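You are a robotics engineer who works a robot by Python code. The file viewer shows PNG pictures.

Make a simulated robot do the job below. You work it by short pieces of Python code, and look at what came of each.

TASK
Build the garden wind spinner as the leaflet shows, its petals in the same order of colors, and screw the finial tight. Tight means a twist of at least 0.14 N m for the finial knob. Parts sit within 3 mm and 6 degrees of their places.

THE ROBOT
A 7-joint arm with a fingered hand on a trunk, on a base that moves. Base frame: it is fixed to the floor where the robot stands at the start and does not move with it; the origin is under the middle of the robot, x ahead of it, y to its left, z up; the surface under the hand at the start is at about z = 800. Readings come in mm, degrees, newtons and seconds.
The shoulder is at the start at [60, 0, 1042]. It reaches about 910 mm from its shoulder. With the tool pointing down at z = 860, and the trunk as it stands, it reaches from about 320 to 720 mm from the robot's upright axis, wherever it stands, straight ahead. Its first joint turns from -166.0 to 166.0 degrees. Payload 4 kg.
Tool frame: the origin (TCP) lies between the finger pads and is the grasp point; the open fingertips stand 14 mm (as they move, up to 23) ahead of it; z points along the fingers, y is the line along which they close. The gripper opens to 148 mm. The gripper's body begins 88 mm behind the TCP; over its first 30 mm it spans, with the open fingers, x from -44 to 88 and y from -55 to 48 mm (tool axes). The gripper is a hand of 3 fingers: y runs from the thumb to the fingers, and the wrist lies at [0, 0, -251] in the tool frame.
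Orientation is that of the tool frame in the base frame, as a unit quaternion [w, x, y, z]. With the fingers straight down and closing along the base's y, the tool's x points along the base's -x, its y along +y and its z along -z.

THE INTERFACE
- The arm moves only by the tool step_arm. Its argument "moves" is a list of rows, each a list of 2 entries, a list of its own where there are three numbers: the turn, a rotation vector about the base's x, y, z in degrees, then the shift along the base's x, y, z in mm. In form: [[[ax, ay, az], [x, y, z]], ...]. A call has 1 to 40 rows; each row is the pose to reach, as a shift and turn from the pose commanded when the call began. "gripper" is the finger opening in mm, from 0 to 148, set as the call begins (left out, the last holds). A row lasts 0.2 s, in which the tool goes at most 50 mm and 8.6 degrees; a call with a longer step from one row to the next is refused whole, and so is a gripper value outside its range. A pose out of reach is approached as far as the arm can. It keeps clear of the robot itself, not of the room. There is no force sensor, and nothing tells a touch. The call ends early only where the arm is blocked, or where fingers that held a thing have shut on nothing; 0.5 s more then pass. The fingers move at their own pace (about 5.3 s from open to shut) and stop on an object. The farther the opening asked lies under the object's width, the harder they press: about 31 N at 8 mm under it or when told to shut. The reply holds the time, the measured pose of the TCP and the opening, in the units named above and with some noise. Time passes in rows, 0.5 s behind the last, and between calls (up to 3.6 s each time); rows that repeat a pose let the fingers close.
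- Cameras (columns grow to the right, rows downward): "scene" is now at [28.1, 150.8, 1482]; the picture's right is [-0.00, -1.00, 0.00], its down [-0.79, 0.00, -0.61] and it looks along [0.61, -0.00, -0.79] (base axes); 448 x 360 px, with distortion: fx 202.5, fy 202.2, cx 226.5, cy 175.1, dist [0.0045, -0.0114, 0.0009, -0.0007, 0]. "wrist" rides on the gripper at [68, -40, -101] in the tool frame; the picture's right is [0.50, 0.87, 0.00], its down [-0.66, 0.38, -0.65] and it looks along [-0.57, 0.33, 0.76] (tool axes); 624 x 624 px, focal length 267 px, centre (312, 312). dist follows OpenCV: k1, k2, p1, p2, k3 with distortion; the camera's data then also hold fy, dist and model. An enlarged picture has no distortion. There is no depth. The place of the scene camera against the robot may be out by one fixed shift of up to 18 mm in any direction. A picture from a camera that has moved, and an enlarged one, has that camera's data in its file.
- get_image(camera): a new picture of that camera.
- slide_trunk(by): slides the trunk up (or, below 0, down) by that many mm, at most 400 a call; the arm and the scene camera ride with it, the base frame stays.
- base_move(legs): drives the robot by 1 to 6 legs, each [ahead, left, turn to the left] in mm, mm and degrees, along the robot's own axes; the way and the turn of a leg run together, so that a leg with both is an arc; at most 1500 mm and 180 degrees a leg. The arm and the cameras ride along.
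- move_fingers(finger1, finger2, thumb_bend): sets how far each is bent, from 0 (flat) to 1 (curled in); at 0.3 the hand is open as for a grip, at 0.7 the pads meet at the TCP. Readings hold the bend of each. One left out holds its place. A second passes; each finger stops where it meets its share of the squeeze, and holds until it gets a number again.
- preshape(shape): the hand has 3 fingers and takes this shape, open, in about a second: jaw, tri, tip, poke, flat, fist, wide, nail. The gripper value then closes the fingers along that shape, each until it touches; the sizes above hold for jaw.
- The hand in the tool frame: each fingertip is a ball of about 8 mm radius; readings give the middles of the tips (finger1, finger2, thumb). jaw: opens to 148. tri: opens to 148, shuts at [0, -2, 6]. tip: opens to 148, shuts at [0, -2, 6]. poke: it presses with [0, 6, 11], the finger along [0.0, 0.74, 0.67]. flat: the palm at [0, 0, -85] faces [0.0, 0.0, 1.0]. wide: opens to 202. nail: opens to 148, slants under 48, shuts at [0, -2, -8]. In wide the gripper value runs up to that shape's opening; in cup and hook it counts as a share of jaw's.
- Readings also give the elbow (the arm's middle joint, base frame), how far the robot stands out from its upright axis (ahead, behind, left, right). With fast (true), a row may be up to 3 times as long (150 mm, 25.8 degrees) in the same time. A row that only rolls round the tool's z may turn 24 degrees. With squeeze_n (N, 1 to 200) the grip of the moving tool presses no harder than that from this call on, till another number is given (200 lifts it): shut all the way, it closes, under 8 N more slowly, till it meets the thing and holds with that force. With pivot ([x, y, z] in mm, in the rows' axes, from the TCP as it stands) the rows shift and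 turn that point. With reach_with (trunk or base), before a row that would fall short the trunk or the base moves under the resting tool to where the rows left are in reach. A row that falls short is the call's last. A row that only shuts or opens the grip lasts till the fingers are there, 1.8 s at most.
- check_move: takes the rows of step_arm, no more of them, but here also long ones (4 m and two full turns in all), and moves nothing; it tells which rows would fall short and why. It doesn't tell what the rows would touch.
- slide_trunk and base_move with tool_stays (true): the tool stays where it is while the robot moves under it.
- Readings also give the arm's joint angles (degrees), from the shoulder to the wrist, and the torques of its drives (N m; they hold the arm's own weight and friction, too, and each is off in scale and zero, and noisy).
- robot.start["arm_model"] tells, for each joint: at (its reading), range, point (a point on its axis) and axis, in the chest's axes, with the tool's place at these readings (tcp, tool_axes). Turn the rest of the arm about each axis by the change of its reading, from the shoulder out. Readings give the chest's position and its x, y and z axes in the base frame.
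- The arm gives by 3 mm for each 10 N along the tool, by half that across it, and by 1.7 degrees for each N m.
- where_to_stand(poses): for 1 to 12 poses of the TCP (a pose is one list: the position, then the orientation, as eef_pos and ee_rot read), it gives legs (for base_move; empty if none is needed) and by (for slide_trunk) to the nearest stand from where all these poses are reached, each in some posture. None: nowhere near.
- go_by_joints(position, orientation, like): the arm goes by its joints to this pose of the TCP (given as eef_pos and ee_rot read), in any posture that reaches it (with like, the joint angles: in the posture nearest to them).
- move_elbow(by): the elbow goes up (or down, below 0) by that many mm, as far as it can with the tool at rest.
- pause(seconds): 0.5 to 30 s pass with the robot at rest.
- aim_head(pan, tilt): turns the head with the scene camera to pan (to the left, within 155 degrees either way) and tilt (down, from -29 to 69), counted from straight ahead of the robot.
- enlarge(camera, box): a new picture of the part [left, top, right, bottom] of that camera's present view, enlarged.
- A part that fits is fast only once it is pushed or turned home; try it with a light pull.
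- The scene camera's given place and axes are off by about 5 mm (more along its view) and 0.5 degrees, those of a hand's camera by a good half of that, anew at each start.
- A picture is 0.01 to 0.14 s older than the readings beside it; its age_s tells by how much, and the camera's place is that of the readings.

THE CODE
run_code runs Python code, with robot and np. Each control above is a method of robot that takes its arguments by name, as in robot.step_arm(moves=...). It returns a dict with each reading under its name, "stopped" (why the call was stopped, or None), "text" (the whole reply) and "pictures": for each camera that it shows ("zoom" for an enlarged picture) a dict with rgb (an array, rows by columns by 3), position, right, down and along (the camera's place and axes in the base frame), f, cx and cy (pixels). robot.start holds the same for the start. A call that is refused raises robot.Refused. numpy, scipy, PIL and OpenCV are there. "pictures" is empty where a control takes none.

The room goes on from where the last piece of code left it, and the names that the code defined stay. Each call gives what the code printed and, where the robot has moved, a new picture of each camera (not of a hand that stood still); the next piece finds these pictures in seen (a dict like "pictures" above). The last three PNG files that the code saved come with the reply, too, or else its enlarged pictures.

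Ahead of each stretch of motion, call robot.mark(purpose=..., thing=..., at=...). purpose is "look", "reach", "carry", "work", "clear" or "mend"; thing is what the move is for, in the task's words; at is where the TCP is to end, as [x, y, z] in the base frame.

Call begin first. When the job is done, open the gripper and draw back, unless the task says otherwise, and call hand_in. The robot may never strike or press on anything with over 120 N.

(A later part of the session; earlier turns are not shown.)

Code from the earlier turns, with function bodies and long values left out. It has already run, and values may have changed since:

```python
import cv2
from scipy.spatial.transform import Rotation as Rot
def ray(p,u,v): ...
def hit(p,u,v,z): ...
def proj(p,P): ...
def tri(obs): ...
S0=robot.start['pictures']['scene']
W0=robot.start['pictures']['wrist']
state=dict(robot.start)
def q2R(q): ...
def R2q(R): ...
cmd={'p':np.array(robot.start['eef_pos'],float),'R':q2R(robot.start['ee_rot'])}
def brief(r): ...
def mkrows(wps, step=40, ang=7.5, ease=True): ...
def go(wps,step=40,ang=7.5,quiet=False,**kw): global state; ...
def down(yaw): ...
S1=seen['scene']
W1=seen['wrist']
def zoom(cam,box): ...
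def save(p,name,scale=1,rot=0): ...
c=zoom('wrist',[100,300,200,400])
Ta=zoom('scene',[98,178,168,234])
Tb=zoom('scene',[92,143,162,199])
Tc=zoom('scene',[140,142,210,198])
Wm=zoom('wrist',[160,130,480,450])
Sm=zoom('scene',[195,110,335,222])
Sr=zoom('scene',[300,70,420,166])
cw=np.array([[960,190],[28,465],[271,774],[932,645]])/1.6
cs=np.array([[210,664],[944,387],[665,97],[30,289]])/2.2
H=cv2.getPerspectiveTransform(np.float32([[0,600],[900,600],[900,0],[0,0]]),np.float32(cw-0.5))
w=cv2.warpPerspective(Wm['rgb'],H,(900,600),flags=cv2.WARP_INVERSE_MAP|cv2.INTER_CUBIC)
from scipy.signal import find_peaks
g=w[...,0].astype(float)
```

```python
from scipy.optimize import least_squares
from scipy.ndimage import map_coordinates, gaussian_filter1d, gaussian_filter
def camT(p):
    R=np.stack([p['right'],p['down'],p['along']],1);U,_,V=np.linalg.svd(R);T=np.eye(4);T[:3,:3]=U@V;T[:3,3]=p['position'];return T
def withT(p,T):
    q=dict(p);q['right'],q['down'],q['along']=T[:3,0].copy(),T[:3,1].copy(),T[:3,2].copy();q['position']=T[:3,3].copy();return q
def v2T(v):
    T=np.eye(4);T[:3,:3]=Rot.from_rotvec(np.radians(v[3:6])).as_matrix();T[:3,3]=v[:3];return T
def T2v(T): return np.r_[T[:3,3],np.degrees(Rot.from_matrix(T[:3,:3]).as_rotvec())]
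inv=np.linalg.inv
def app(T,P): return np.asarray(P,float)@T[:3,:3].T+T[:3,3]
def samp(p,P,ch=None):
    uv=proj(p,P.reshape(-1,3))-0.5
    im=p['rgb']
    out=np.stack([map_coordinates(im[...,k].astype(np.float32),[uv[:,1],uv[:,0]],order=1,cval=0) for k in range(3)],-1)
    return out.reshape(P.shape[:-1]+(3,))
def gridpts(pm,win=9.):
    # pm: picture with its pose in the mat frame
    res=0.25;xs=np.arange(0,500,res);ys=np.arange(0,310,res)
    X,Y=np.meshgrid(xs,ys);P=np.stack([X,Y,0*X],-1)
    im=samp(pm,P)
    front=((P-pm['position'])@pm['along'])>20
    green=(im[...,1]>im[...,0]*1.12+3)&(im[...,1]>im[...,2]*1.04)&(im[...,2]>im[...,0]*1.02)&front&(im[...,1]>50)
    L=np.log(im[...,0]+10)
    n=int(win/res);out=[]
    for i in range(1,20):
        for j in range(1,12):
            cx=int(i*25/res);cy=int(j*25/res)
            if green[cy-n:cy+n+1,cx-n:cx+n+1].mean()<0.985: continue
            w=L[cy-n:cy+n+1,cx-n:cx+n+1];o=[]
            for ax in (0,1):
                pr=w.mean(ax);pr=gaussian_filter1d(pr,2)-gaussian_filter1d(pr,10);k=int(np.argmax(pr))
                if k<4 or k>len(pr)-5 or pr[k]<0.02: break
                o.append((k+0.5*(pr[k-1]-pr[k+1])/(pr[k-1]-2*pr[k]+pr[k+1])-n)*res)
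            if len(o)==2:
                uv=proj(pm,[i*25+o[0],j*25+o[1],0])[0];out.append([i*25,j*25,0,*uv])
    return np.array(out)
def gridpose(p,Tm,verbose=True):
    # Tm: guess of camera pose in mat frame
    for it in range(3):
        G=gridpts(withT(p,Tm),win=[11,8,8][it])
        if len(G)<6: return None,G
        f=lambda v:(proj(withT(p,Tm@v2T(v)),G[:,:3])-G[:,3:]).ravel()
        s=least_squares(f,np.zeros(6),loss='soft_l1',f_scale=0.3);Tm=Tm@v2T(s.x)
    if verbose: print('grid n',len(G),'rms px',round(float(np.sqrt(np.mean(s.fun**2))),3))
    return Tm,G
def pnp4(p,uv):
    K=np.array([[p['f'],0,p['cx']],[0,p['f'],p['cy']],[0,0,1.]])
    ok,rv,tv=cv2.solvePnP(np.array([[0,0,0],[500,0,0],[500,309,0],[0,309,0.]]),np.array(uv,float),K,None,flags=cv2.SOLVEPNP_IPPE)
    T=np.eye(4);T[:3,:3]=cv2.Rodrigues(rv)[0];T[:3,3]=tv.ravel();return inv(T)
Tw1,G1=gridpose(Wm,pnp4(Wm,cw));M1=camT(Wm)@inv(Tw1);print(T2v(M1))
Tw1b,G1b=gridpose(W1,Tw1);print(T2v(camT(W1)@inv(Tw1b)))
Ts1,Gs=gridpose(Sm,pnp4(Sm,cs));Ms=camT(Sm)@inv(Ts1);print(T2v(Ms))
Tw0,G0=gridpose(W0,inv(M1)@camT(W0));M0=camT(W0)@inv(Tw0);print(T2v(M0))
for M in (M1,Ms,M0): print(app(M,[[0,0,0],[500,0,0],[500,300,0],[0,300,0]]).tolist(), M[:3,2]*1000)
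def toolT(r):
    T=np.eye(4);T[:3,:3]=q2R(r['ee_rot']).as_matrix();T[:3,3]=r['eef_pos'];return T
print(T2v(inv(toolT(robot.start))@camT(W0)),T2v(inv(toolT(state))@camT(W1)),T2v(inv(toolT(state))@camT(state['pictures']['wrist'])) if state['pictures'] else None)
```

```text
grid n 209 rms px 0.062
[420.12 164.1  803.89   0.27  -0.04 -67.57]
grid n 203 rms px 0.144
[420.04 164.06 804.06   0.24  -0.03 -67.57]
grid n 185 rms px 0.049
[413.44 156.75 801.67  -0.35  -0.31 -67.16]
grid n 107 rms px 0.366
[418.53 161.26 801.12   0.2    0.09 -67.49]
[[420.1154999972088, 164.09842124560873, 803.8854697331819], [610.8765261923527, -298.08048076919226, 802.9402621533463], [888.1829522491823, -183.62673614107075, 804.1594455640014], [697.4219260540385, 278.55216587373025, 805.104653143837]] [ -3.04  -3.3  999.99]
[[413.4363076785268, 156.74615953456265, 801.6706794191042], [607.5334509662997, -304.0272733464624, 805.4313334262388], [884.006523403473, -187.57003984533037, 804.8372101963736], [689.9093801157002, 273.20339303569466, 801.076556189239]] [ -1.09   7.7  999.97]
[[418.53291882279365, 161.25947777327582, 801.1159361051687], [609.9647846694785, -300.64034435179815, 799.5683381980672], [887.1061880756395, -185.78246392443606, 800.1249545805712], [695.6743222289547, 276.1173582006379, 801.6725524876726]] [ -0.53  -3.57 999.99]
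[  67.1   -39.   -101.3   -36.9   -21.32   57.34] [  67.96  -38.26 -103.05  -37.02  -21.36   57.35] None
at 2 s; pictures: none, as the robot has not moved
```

```python
MAT=v2T(np.array([419,162,802,0,0,-67.5]))
Sfix=MAT@Ts1
Sz=zoom('scene',[322,104,382,152]);save(Sz,'a.png',2.2)
Srf=withT(Sr,Sfix)
def fitcirc(P):
    P=np.array(P)[:,:2];A=np.c_[2*P,np.ones(len(P))];s=np.linalg.lstsq(A,(P**2).sum(1),rcond=None)[0];r=np.sqrt(s[2]+s[0]**2+s[1]**2)
    return s[:2],r,np.linalg.norm(P-s[:2],axis=1)-r
pts=[hit(Srf,u/2.2,v/2.2,809) for u,v in [(412,483),(450,503),(476,535),(482,560),(470,590),(440,607),(253,556),(275,582),(300,598)]]
cc,rr,res=fitcirc(pts);print(cc,rr,res)
def zon(p,u,v,xy):
    o,d=ray(p,u,v);t=(np.array(xy)-o[:2])@d[:2]/(d[:2]@d[:2]);return o+t*d
for u,v in [(484,325),(472,349),(425,427)]: print(zon(Srf,u/2.2,v/2.2,cc))
cf=withT(c,MAT@Tw1)
print(fitcirc([hit(cf,623-u,623-v,803) for (u,v) in [(236,295),(242,330),(260,360),(320,415),(385,452)]]))
Taf,Tbf,Tcf=[withT(t,Sfix) for t in (Ta,Tb,Tc)]
print('hub bottom',fitcirc([hit(Taf,u/2.2,v/2.2,802) for u,v in [(190,494),(240,503),(290,490),(335,458),(362,415),(368,385)]]))
for z in (842,847,852): print(z,hit(Taf,189/2.2,330/2.2,z),fitcirc([hit(Taf,u/2.2,v/2.2,z) for u,v in [(80,360),(150,424),(200,416),(280,355),(298,290),(250,243),(160,257)]]))
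print(app(inv(MAT),[[0,0,800],[*cc,800]]))
```

```text
[ 799.81 -429.53] 73.66447614190074 [-1.75  2.24  1.22  0.06 -1.01 -2.41 -3.25  1.56  3.08]
[ 797.39 -432.68  957.87]
[ 796.8  -433.44  943.13]
[ 797.01 -433.17  890.82]
(array([ 794.07, -431.68]), np.float64(69.24917887924148), array([-0.15,  0.24,  0.05, -0.3 ,  0.15]))
hub bottom (array([411.27, 571.07]), np.float64(26.568620582050816), array([ 0.03, -0.12,  0.11,  0.07, -0.2 ,  0.11]))
842 [414.15 574.32 842.  ] (array([414.06, 574.02]), np.float64(27.196198615829406), array([-0.31,  0.12,  0.29, -0.27, -0.16,  0.2 ,  0.11]))
847 [411.19 571.03 847.  ] (array([411.1 , 570.74]), np.float64(26.98395591419202), array([-0.31,  0.12,  0.29, -0.27, -0.15,  0.2 ,  0.11]))
852 [408.22 567.74 852.  ] (array([408.14, 567.45]), np.float64(26.77171321256333), array([-0.31,  0.12,  0.29, -0.27, -0.15,  0.2 ,  0.11]))
[[ -10.68 -449.1    -2.  ]
 [ 692.23  125.45   -2.  ]]
at 2 s; pictures: a.png
```

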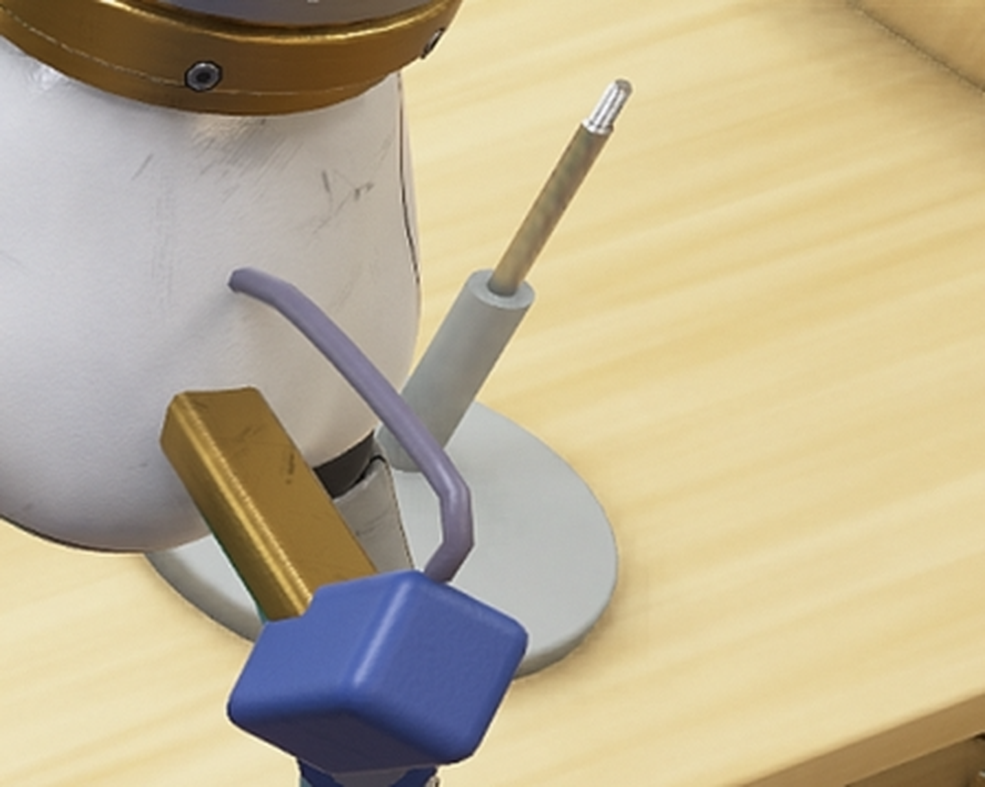

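```python
print(tri([(W0,321,52),(W1,341,57)]),tri([(W0,381,44),(W1,444,2)]))
for z in (0,100,200,300): print(z,hit(W1,341,57,z),hit(W1,345,45,z),hit(W0,360,50,z))
for z in (800,850,900): print(hit(S1,270,251,z))
zoom('wrist',[230,0,470,240])
def m2b(x,y,z=0): return app(MAT,[x,y,z])
print(m2b(270,-345),m2b(-130,-345),m2b(110,130))
print(robot.where_to_stand(poses=[[795,-432,884]+R2q(down(-30)),[795,-432,1000]+R2q(down(-30))]))
```

```text
(array([  160.08,   120.68, -1234.85]), [20.12996912896953, 20.12996912896954]) (array([132.05, 269.19, 131.17]), [0.07440187995589323, 0.07440187995585215])
0 [252.8   24.05   0.  ] [224.2   32.39   0.  ] [154.68 236.79   0.  ]
100 [258.68  16.34 100.  ] [232.46  23.98 100.  ] [166.66 228.91 100.  ]
200 [264.56   8.63 200.  ] [240.71  15.57 200.  ] [178.65 221.02 200.  ]
300 [270.44   0.91 300.  ] [248.97   7.17 300.  ] [190.63 213.13 300.  ]
[238.56   6.58 800.  ]
[223.13  17.17 850.  ]
[207.7   27.76 900.  ]
[ 203.59 -219.47  802.  ] [ 50.51 150.08 802.  ] [581.2  110.12 802.  ]
{'stopped': None, 'text': 'legs: [[300.0, -300.0, 0.0]]\nby: 0.0', 'legs': [[300.0, -300.0, 0.0]], 'by': 0.0, 'pictures': {}}
at 2 s; pictures: scene, wrist, 026_zoom.png
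```

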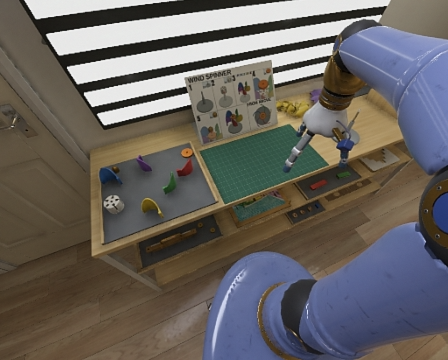

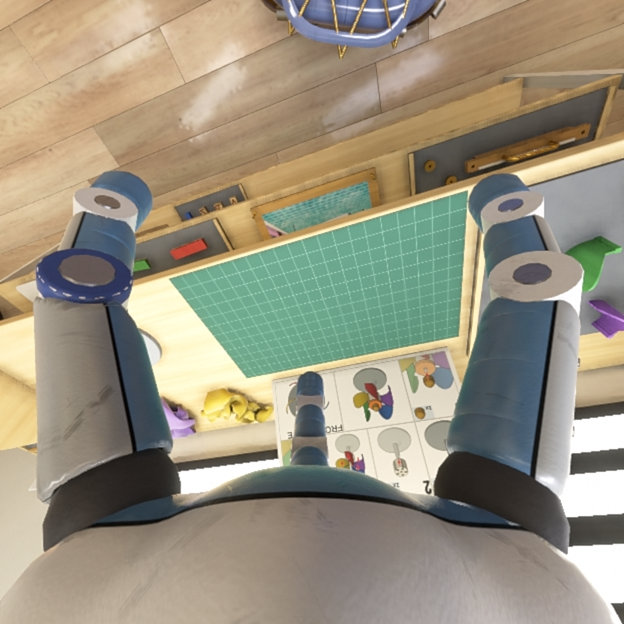

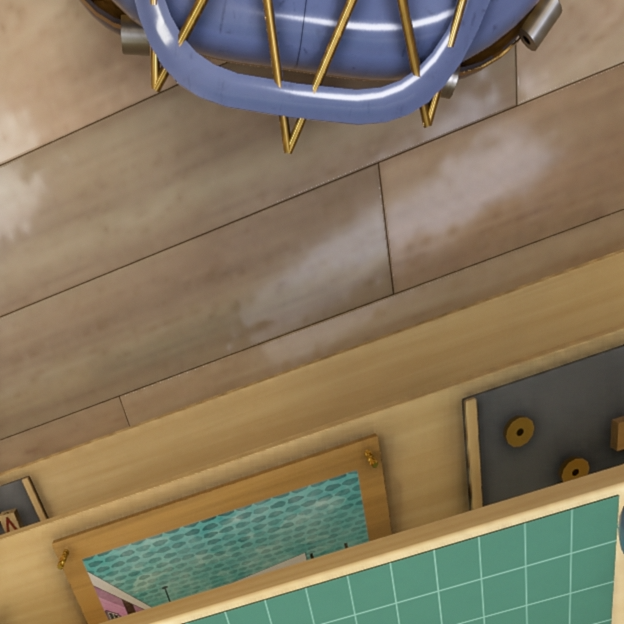

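```python
robot.mark(purpose='reach',thing='stand',at=[795,-432,884])
r=robot.base_move(legs=[[208,-260,0]]);state=r;brief(r)
cmd['p']=np.array(r['eef_pos'],float);cmd['R']=q2R(r['ee_rot'])
def snap(cam): return robot.get_image(camera=cam)['pictures'][cam]
W2=snap('wrist');S2=snap('scene')
Tw2,G2=gridpose(W2,inv(MAT)@camT(W2));print(T2v(camT(W2)@inv(Tw2)))
print(T2v(inv(toolT(r))@camT(W2)))
```

```text
{'stopped': None, 't': 4.1, 'eef_pos': [604.2, -324.8, 1099.3], 'ee_rot': [0.0, 0.215, 0.977, -0.001], 'opening': 148.1, 'bend': [0.3, 0.3, 0.3], 'fingertips': [[71.0, 41.2, 6.1], [-70.1, 41.3, 5.8], [-0.2, -82.5, 6.3]], 'joint angles': [-40.9, -3.6, -48.9, 104.0, -2.8, 78.4, -72.3], 'joint torques': [-0.25, -3.77, -0.73, -6.32, 0.09, -0.1, -0.16], 'elbow': [280.0, -284.4, 1378.8], 'robot x, y, heading': [205.7, -265.6, 0.3], 'chest position': [202.2, -263.9, 1041.3]}
grid n 120 rms px 0.144
[420.89 163.93 803.76   0.3   -0.03 -67.55]
[  68.31  -39.42 -102.65  -36.91  -21.23   57.36]
at 4 s; pictures: scene, wrist
```

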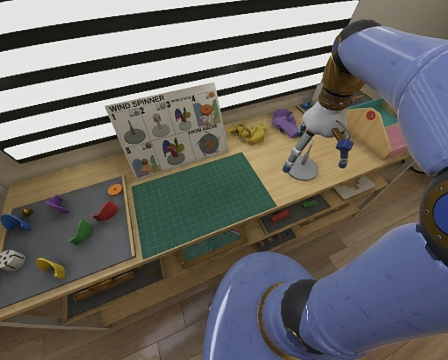

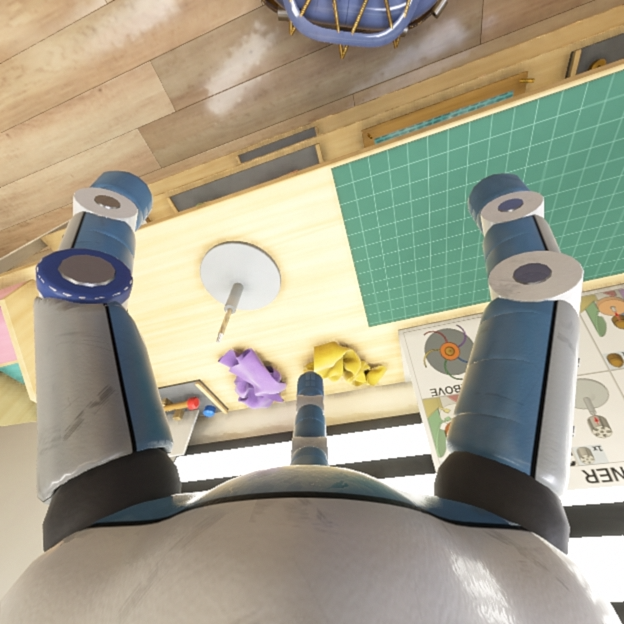

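```python
CAL=[dict(tool=toolT(robot.start),cam=camT(W0),mat=Tw0,w=0.4),dict(tool=None,cam=camT(Wm),mat=Tw1,w=1),dict(tool=toolT(r),cam=camT(W2),mat=Tw2,w=1)]
Z2=zoom('wrist',[185,235,295,345]);save(Z2,'a.png',1.5)
r=go([([770,-418,1030],down(-25)),([795,-432,990],down(-25))],step=40,gripper=70)
W3=snap('wrist');Z3=zoom('wrist',[190,110,430,350]);save(Z3,'b.png',1.5)
```

```text
{'stopped': None, 't': 6.1, 'eef_pos': [794.1, -427.3, 990.2], 'ee_rot': [-0.001, 0.214, 0.977, -0.001], 'opening': 67.2, 'bend': [0.52, 0.52, 0.51], 'fingertips': [[34.6, 20.0, 5.8], [-34.5, 19.7, 5.5], [0.5, -42.6, 5.4]], 'joint angles': [-6.3, 44.3, -44.6, 66.6, 29.7, 80.2, -99.5], 'joint torques': [0.56, -15.39, -4.38, -5.86, 0.11, -0.16, -0.2], 'elbow': [516.3, -258.3, 1265.3], 'robot x, y, heading': [205.4, -265.2, 0.3], 'chest position': [202.7, -264.4, 1042.1]}
at 6 s; pictures: scene, wrist, a.png, b.png
```

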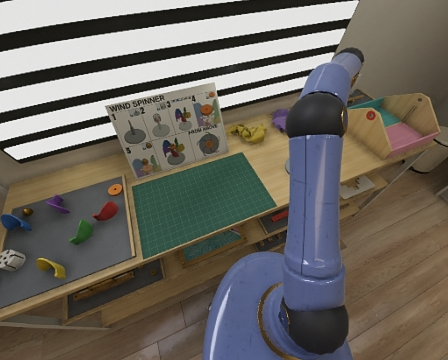

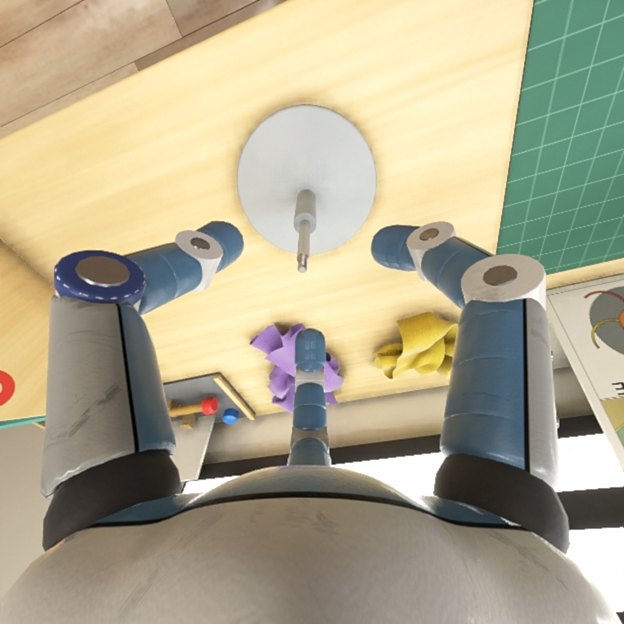

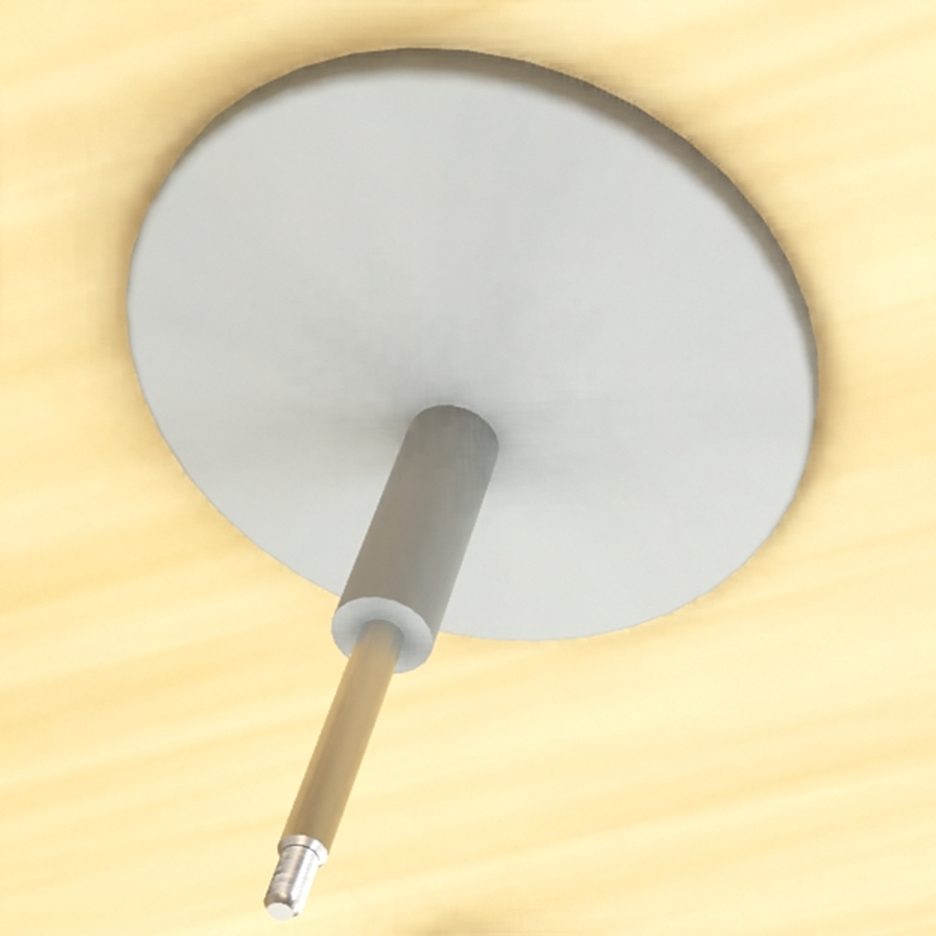

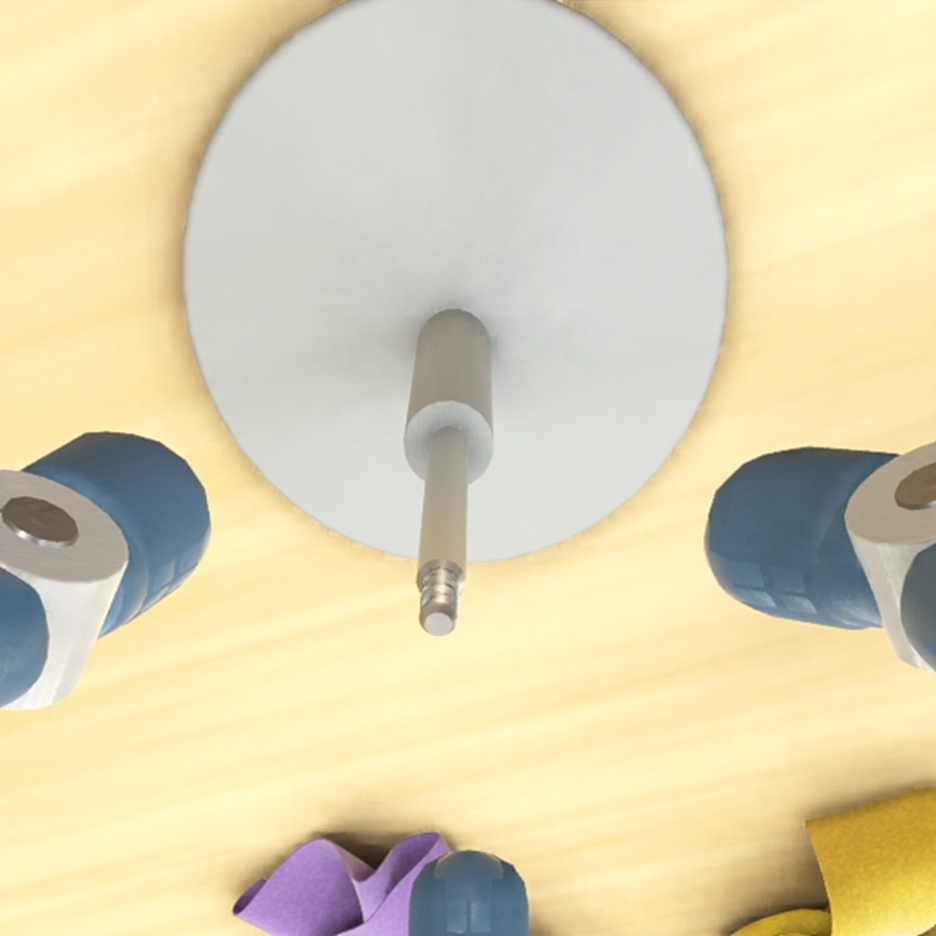

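```python
print(W3['position'],seen['wrist']['position'])
W3=snap('wrist');Z3b=zoom('wrist',[190,90,430,330])
Tw3,G3=gridpose(W3,inv(MAT)@camT(W3));print(T2v(camT(W3)@inv(Tw3)))
for n,a_,b_ in [('tip',(282,910),(437,624)),('step',(303,852),(441,582)),('post',(382,634),(448,442)),('foot',(451,440),(454,343))]:
    print(n,tri([(Z2,a_[0]/1.5,a_[1]/1.5),(Z3,b_[0]/1.5,b_[1]/1.5)]),tri([(withT(Z2,MAT@Tw2),a_[0]/1.5,a_[1]/1.5),(withT(Z3,MAT@Tw3),b_[0]/1.5,b_[1]/1.5)]))
print(T2v(inv(toolT(r))@camT(Z3)))
CAL.append(dict(tool=toolT(r),cam=camT(W3),mat=Tw3,w=0.3))
```

```text
[ 717.5 -434.7 1092. ] [ 717.5 -434.7 1092. ]
grid n 26 rms px 0.11
[423.04 163.98 802.44   0.41  -0.14 -67.5 ]
tip (array([ 801.59, -433.28,  955.85]), [0.6243245102767354, 0.6243245102767387]) (array([ 798.52, -434.13,  956.53]), [0.05052088567761921, 0.0505208856772164])
step (array([ 801.42, -433.1 ,  943.29]), [0.7416770720477172, 0.7416770720477097]) (array([ 798.18, -433.98,  944.2 ]), [0.04892364016754468, 0.04892364016788226])
post (array([ 800.98, -433.05,  888.68]), [0.5848999891727897, 0.5848999891727629]) (array([ 797.15, -434.09,  890.48]), [0.16410000043462422, 0.16410000043455544])
foot (array([ 800.73, -433.  ,  828.84]), [0.786292338157094, 0.7862923381570714]) (array([ 796.46, -434.23,  831.53]), [0.015277581540684475, 0.015277581540825941])
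[  66.65  -38.98 -101.61  -37.04  -21.32   57.38]
at 6 s; pictures: 039_zoom.png
```

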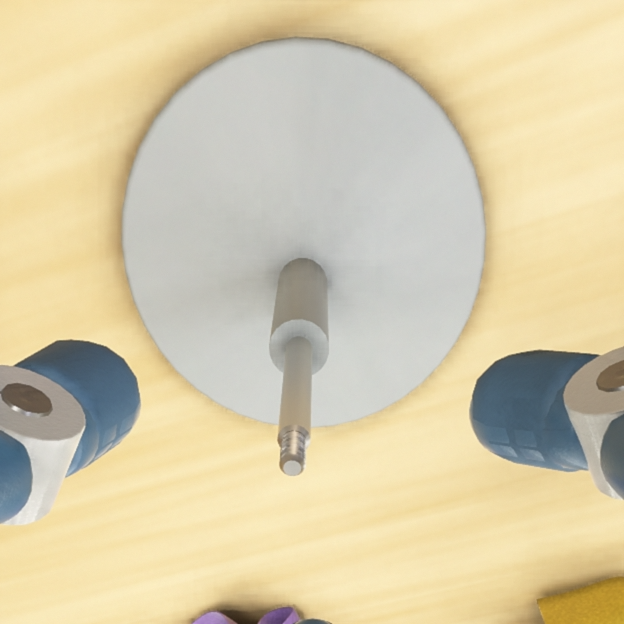

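```python
r=go([([799,-437,960],None),([799,-437,883],None)],step=30,gripper=50)
Z4=zoom('wrist',[190,190,430,490]);print(Z4['position'])
```

```text
{'stopped': None, 't': 7.9, 'eef_pos': [795.6, -435.1, 884.1], 'ee_rot': [-0.001, 0.214, 0.977, -0.001], 'opening': 49.5, 'bend': [0.57, 0.57, 0.56], 'fingertips': [[27.8, 16.5, 5.4], [-27.0, 15.8, 6.3], [0.3, -33.4, 5.7]], 'joint angles': [-5.5, 50.7, -41.5, 74.6, 33.7, 67.1, -103.3], 'joint torques': [-0.37, -16.97, -4.96, -5.42, 0.01, -0.09, -0.12], 'elbow': [543.2, -259.4, 1234.0], 'robot x, y, heading': [205.4, -265.2, 0.3], 'chest position': [201.8, -264.1, 1040.7]}
[ 719.6 -442.7  985.6]
at 8 s; pictures: scene, wrist, 041_zoom.png
```

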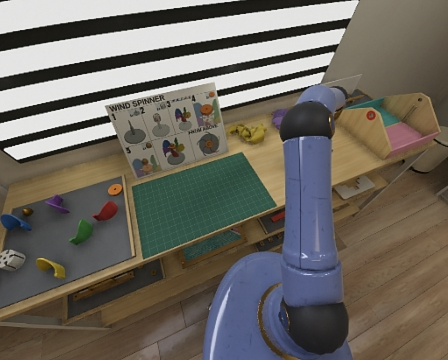

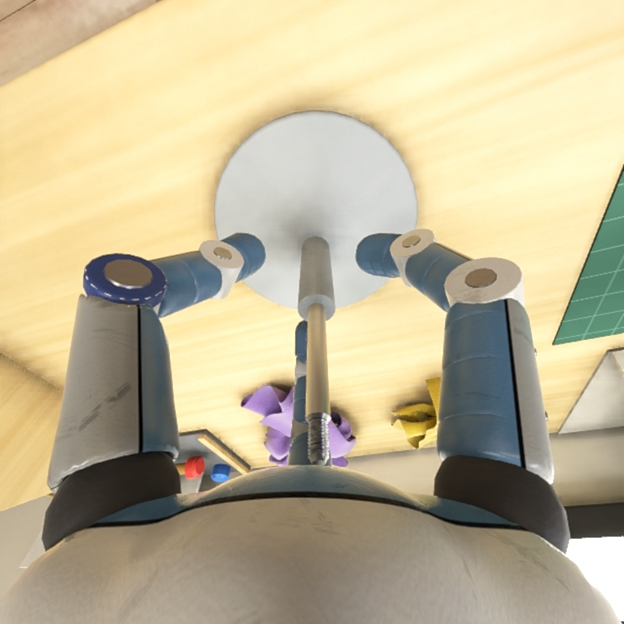

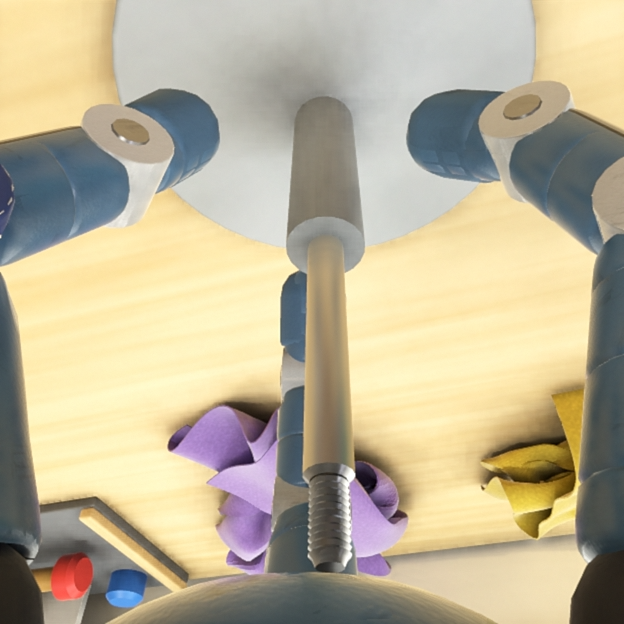

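```python
def hold(n,**kw):
    return go([(cmd['p'].copy(),None)]*n,**kw)
p=cmd['p']+[3,2.3,0]
r=go([(p,None)]*7,gripper=0)
Z5=zoom('wrist',[190,190,430,490]);print(Z5['position'])
```

```text
{'stopped': None, 't': 9.8, 'eef_pos': [799.2, -434.7, 883.2], 'ee_rot': [0.0, 0.214, 0.977, -0.001], 'opening': 12.3, 'bend': [0.65, 0.64, 0.68], 'fingertips': [[13.8, 8.6, 7.1], [-16.0, 8.7, 6.3], [-0.8, -12.2, 5.6]], 'joint angles': [-5.3, 51.1, -41.4, 73.7, 33.7, 67.4, -102.9], 'joint torques': [-0.31, -16.45, -4.61, -5.34, 0.12, -0.04, -0.17], 'elbow': [541.1, -260.6, 1229.6], 'robot x, y, heading': [205.4, -265.2, 0.3], 'chest position': [201.8, -264.1, 1040.7]}
[ 722.7 -441.2  986.5]
at 10 s; pictures: scene, wrist, 044_zoom.png
```

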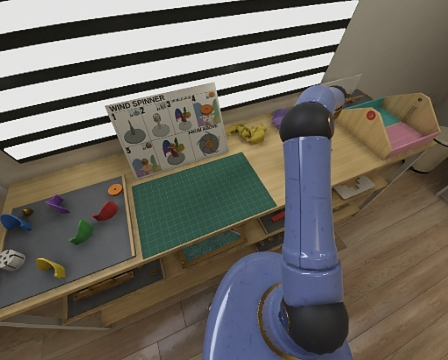

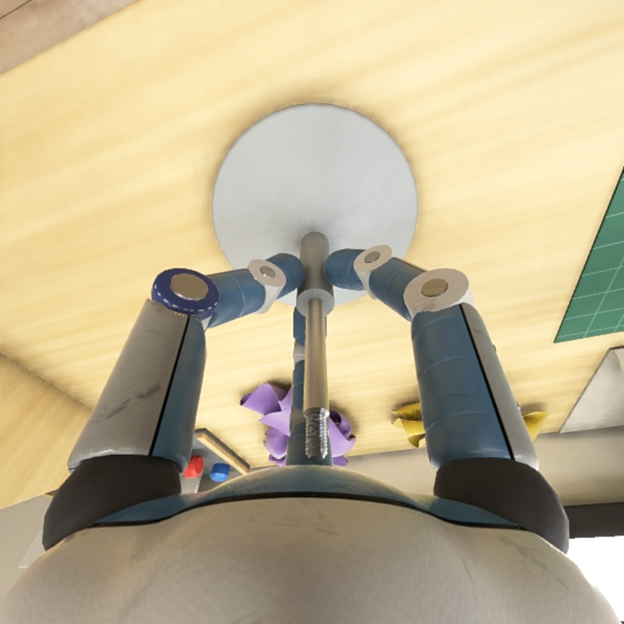

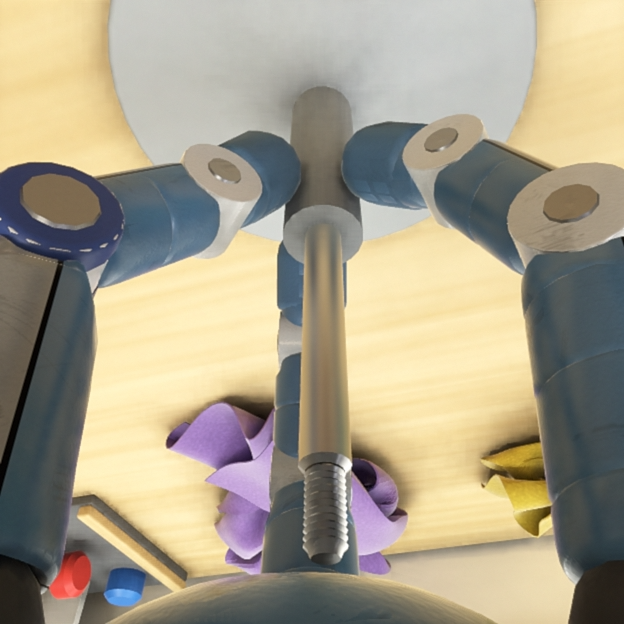

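```python
for u,v in [(2,272),(88,252),(140,283),(165,289)]: print(app(inv(MAT),hit(S0,u,v,0)))
STAND=m2b(105,115);print(STAND)
robot.mark(purpose='carry',thing='stand',at=[float(STAND[0]),float(STAND[1]),884])
p=cmd['p'].copy()
r=go([(p+[0,0,20],None,10),(p+[-10,0,55],None,20),(p+[-70,10,70],None,30)])
Z6=zoom('wrist',[190,190,430,490]);print(Z6['position'])
```

```text
[-1434.43   512.31  -802.  ]
[-878.13  432.97 -802.  ]
[-563.36   86.5  -802.  ]
[-419.8   -11.01 -802.  ]
[565.43 109.   802.  ]
STOPPED stopped in row 7: the held thing left the tool; the commanded pose is now the measured one
t: 11.7
eef_pos: [733.2, -424.3, 951.2]
ee_rot: [0.001, 0.215, 0.977, 0.0]
opening: 0.2
shape: jaw
bend: [0.7, 0.71, 0.7]
fingertips: [[6.0, 4.4, 6.2], [-7.2, 3.5, 3.7], [0.1, -4.9, 4.8]]
joint angles: [-12.4, 36.2, -46.5, 88.8, 27.8, 66.9, -104.4]
joint torques: [0.27, -13.27, -4.27, -5.57, -0.03, -0.07, -0.1]
elbow: [482.9, -240.7, 1297.7]
joints allow a turn about the tool's z of: [300.0, -80.0]
trunk travel left (down, up): [-477.0, 113.0]
robot x, y, heading: [205.4, -265.2, 0.3]
stands out: [586.0, 324.0, 329.0, 300.0]
chest position: [202.1, -264.0, 1041.1]
chest axes: [[1.0, 0.0063, -0.0004], [-0.0063, 1.0, -0.0001], [0.0004, 0.0001, 1.0]]
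head pan, tilt: [-0.2, 52.3]
stopped in row 7: the held thing left the tool; the commanded pose is now the measured one
{'stopped': 'stopped in row 7: the held thing left the tool; the commanded pose is now the measured one', 't': 11.7, 'eef_pos': [733.2, -424.3, 951.2], 'ee_rot': [0.001, 0.215, 0.977, 0.0], 'opening': 0.2, 'bend': [0.7, 0.71, 0.7], 'fingertips': [[6.0, 4.4, 6.2], [-7.2, 3.5, 3.7], [0.1, -4.9, 4.8]], 'joint angles': [-12.4, 36.2, -46.5, 88.8, 27.8, 66.9, -104.4], 'joint torques': [0.27, -13.27, -4.27, -5.57, -0.03, -0.07, -0.1], 'elbow': [482.9, -240.7, 1297.7], 'robot x, y, heading': [205.4, -265.2, 0.3], 'chest position': [202.1, -264.0, 1041.1]}
[ 656.4 -431.5 1052.5]
at 12 s; pictures: scene, wrist, 047_zoom.png
```

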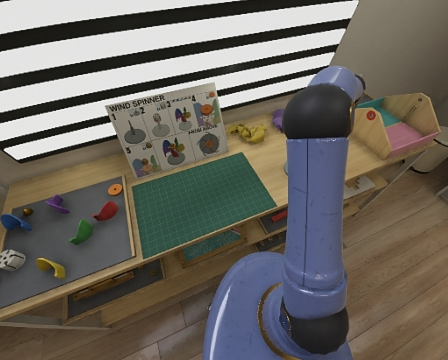

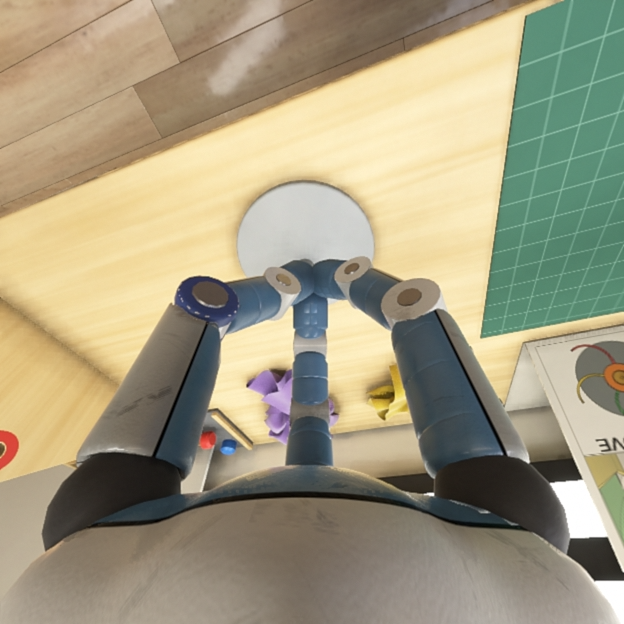

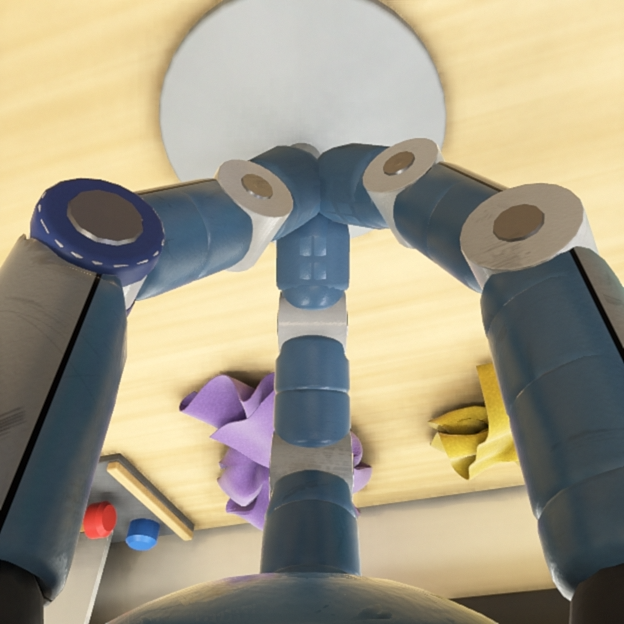

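```python
W4=snap('wrist');Z7=zoom('wrist',[220,160,400,340])
print(fitcirc([hit(W4,u,v,806) for u,v in [(238,245),(248,208),(275,187),(305,182),(340,191),(366,215),(374,245)]]))
print(fitcirc([hit(Z3b,u,v,806) for u,v in [(123,230),(484,230),(304,38),(180,85),(428,85),(200,385),(410,383)]]))
print(proj(W4,[[801,-433,956],[801,-433,889],[801,-433,830]]))
s=zoom('scene',[265,130,345,194])
Tw4,G4=gridpose(W4,inv(MAT)@camT(W4));print(T2v(camT(W4)@inv(Tw4)))
CAL.append(dict(tool=toolT(r),cam=camT(W4),mat=Tw4,w=0.4))
```

```text
(array([ 790.3 , -426.34]), np.float64(68.99578056652068), array([-0.52,  0.7 ,  0.39, -0.51, -0.46,  0.23,  0.18]))
(array([ 800.53, -432.34]), np.float64(69.28293916635613), array([ 0.08,  0.13, -0.94, -0.01,  0.93,  0.36, -0.56]))
[[289.19 385.38]
 [294.65 314.59]
 [297.71 274.91]]
grid n 37 rms px 0.11
[421.25 162.97 802.5    0.13   0.07 -67.47]
at 12 s; pictures: 050_zoom.png, 051_zoom.png
```

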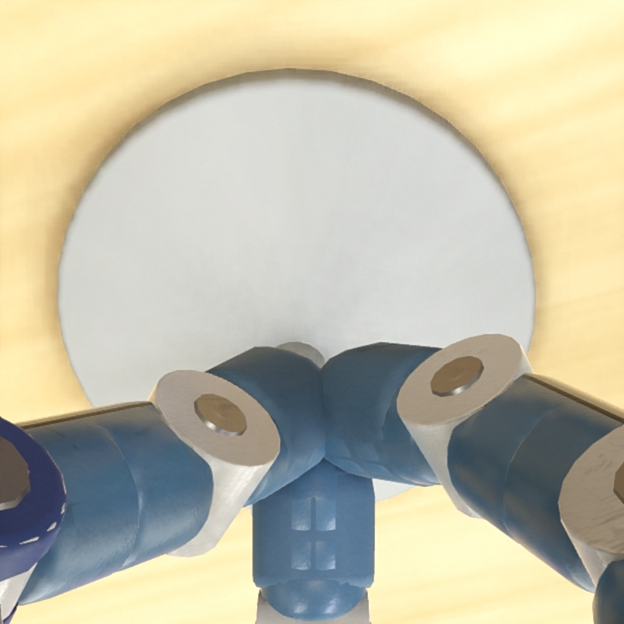

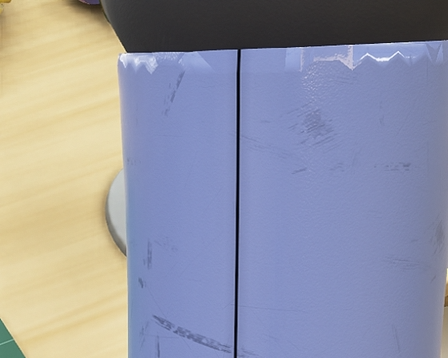

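```python
robot.mark(purpose='mend',thing='stand',at=[789.5,-426,880])
r=go([([740,-424,985],down(-25)),([765,-425,998],None),([789.5,-426,995],None)],step=35,gripper=30,quiet=True)
r=robot.preshape(shape='tri');brief(r)
Z8=zoom('wrist',[190,90,430,330]);print(Z8['position'])
```

```text
{'stopped': None, 't': 13.7, 'eef_pos': [790.2, -426.7, 996.6], 'ee_rot': [0.0, 0.216, 0.976, 0.0], 'opening': 140.7, 'bend': [0.3, 0.3, 0.32], 'fingertips': [[69.8, 40.2, 7.4], [-69.8, 40.0, 6.2], [0.1, -80.9, 5.6]], 'joint angles': [-6.1, 42.9, -43.7, 67.2, 28.5, 80.2, -99.0], 'joint torques': [-0.23, -15.62, -4.39, -5.61, 0.05, -0.11, -0.15], 'elbow': [513.8, -262.3, 1271.7], 'robot x, y, heading': [205.4, -265.2, 0.3], 'chest position': [201.9, -264.1, 1041.1]}
[ 712.5 -433.7 1098.9]
at 14 s; pictures: scene, wrist, 054_zoom.png
```

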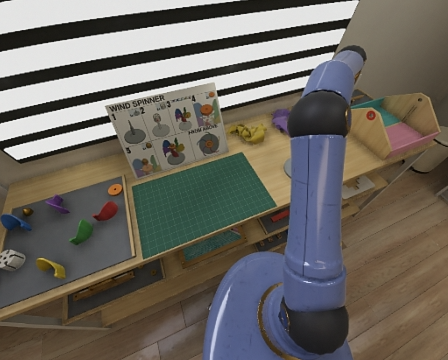

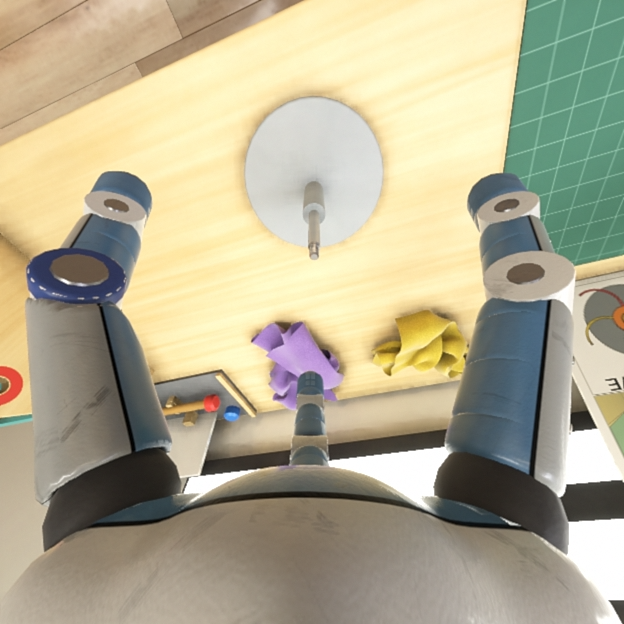

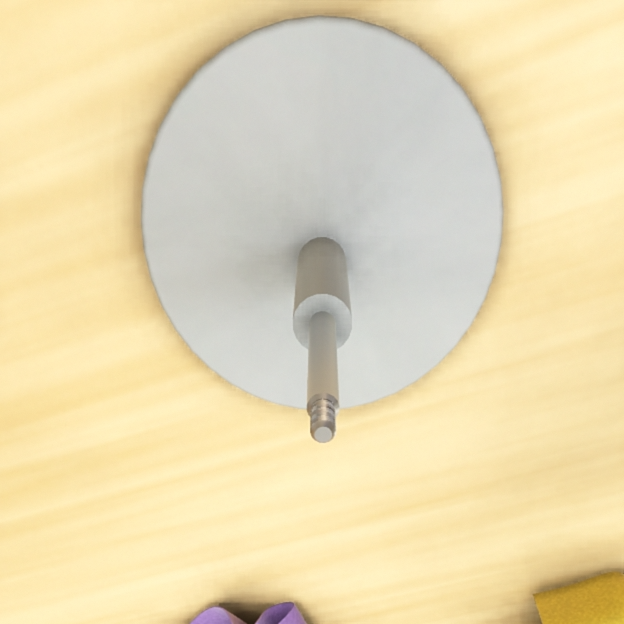

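```python
print(hit(Z8,323,435,956),hit(Z8,322.5,322,889))
r=go([([790,-424.5,970],None,10),([790,-424.5,879],None,7)],gripper=35)
Z9=zoom('wrist',[190,190,430,490]);print(Z9['position'])
```

```text
[ 792.18 -425.34  956.  ] [ 791.25 -425.21  889.  ]
{'stopped': None, 't': 17.3, 'eef_pos': [789.6, -425.3, 879.5], 'ee_rot': [-0.001, 0.215, 0.977, 0.0], 'opening': 34.9, 'bend': [0.61, 0.6, 0.61], 'fingertips': [[21.6, 13.5, 5.6], [-22.2, 13.1, 6.3], [0.1, -24.3, 5.7]], 'joint angles': [-7.2, 49.7, -41.7, 78.0, 34.1, 65.1, -103.6], 'joint torques': [-0.29, -16.06, -5.0, -4.96, 0.11, -0.18, -0.13], 'elbow': [535.6, -255.3, 1239.6], 'robot x, y, heading': [205.4, -265.2, 0.3], 'chest position': [202.6, -263.5, 1040.7]}
[ 711.7 -433.1  981. ]
at 17 s; pictures: scene, wrist, 057_zoom.png
```

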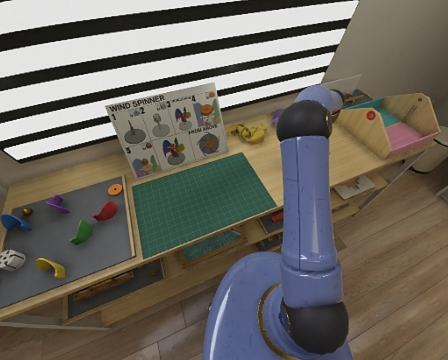

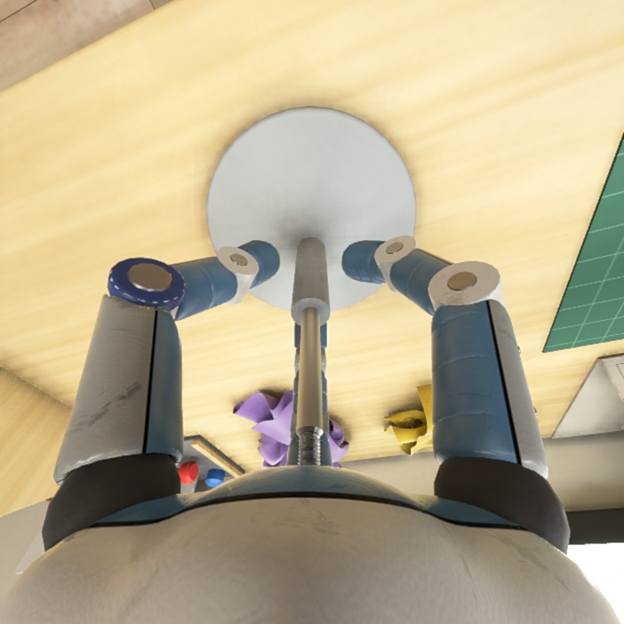

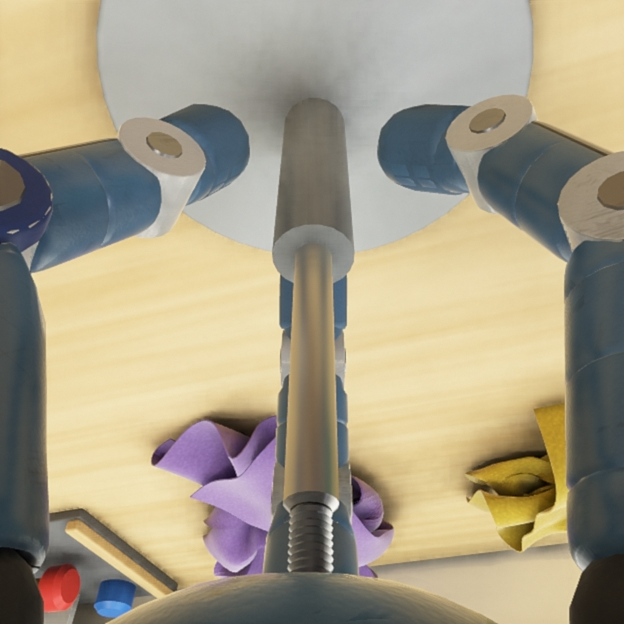

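```python
r=go([(cmd['p']+[1,0,0],None)]*8,gripper=0,squeeze_n=200)
Za=zoom('wrist',[190,190,430,490]);print(Za['position'])
r=go([(cmd['p']+[0,0,12],None,3)])
Zb=zoom('wrist',[190,190,430,490]);print(Zb['position'])
```

```text
{'stopped': None, 't': 20.7, 'eef_pos': [790.9, -425.6, 878.4], 'ee_rot': [0.0, 0.216, 0.976, 0.0], 'opening': 13.2, 'bend': [0.68, 0.66, 0.67], 'fingertips': [[10.9, 6.2, 4.8], [-13.8, 8.2, 4.4], [0.1, -11.6, 4.0]], 'joint angles': [-7.1, 49.8, -41.7, 77.8, 34.1, 65.1, -103.5], 'joint torques': [-0.18, -18.65, -5.34, -7.16, 0.17, -0.2, -0.1], 'elbow': [538.0, -253.3, 1238.1], 'robot x, y, heading': [205.4, -265.2, 0.3], 'chest position': [202.8, -263.7, 1040.7]}
[ 712.5 -433.6  980.3]
{'stopped': None, 't': 22.6, 'eef_pos': [790.8, -424.3, 890.3], 'ee_rot': [-0.001, 0.216, 0.976, -0.001], 'opening': 12.7, 'bend': [0.68, 0.66, 0.67], 'fingertips': [[10.9, 6.2, 4.8], [-13.5, 7.9, 6.6], [0.1, -11.6, 4.0]], 'joint angles': [-7.3, 48.7, -41.9, 77.2, 33.1, 66.5, -102.7], 'joint torques': [-0.55, -25.45, -7.88, -9.69, 0.08, -0.18, -0.15], 'elbow': [536.3, -252.8, 1242.2], 'robot x, y, heading': [205.4, -265.2, 0.3], 'chest position': [202.0, -264.9, 1042.0]}
[ 712.9 -431.8  992.9]
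at 23 s; pictures: scene, wrist, 060_zoom.png, 062_zoom.png
```

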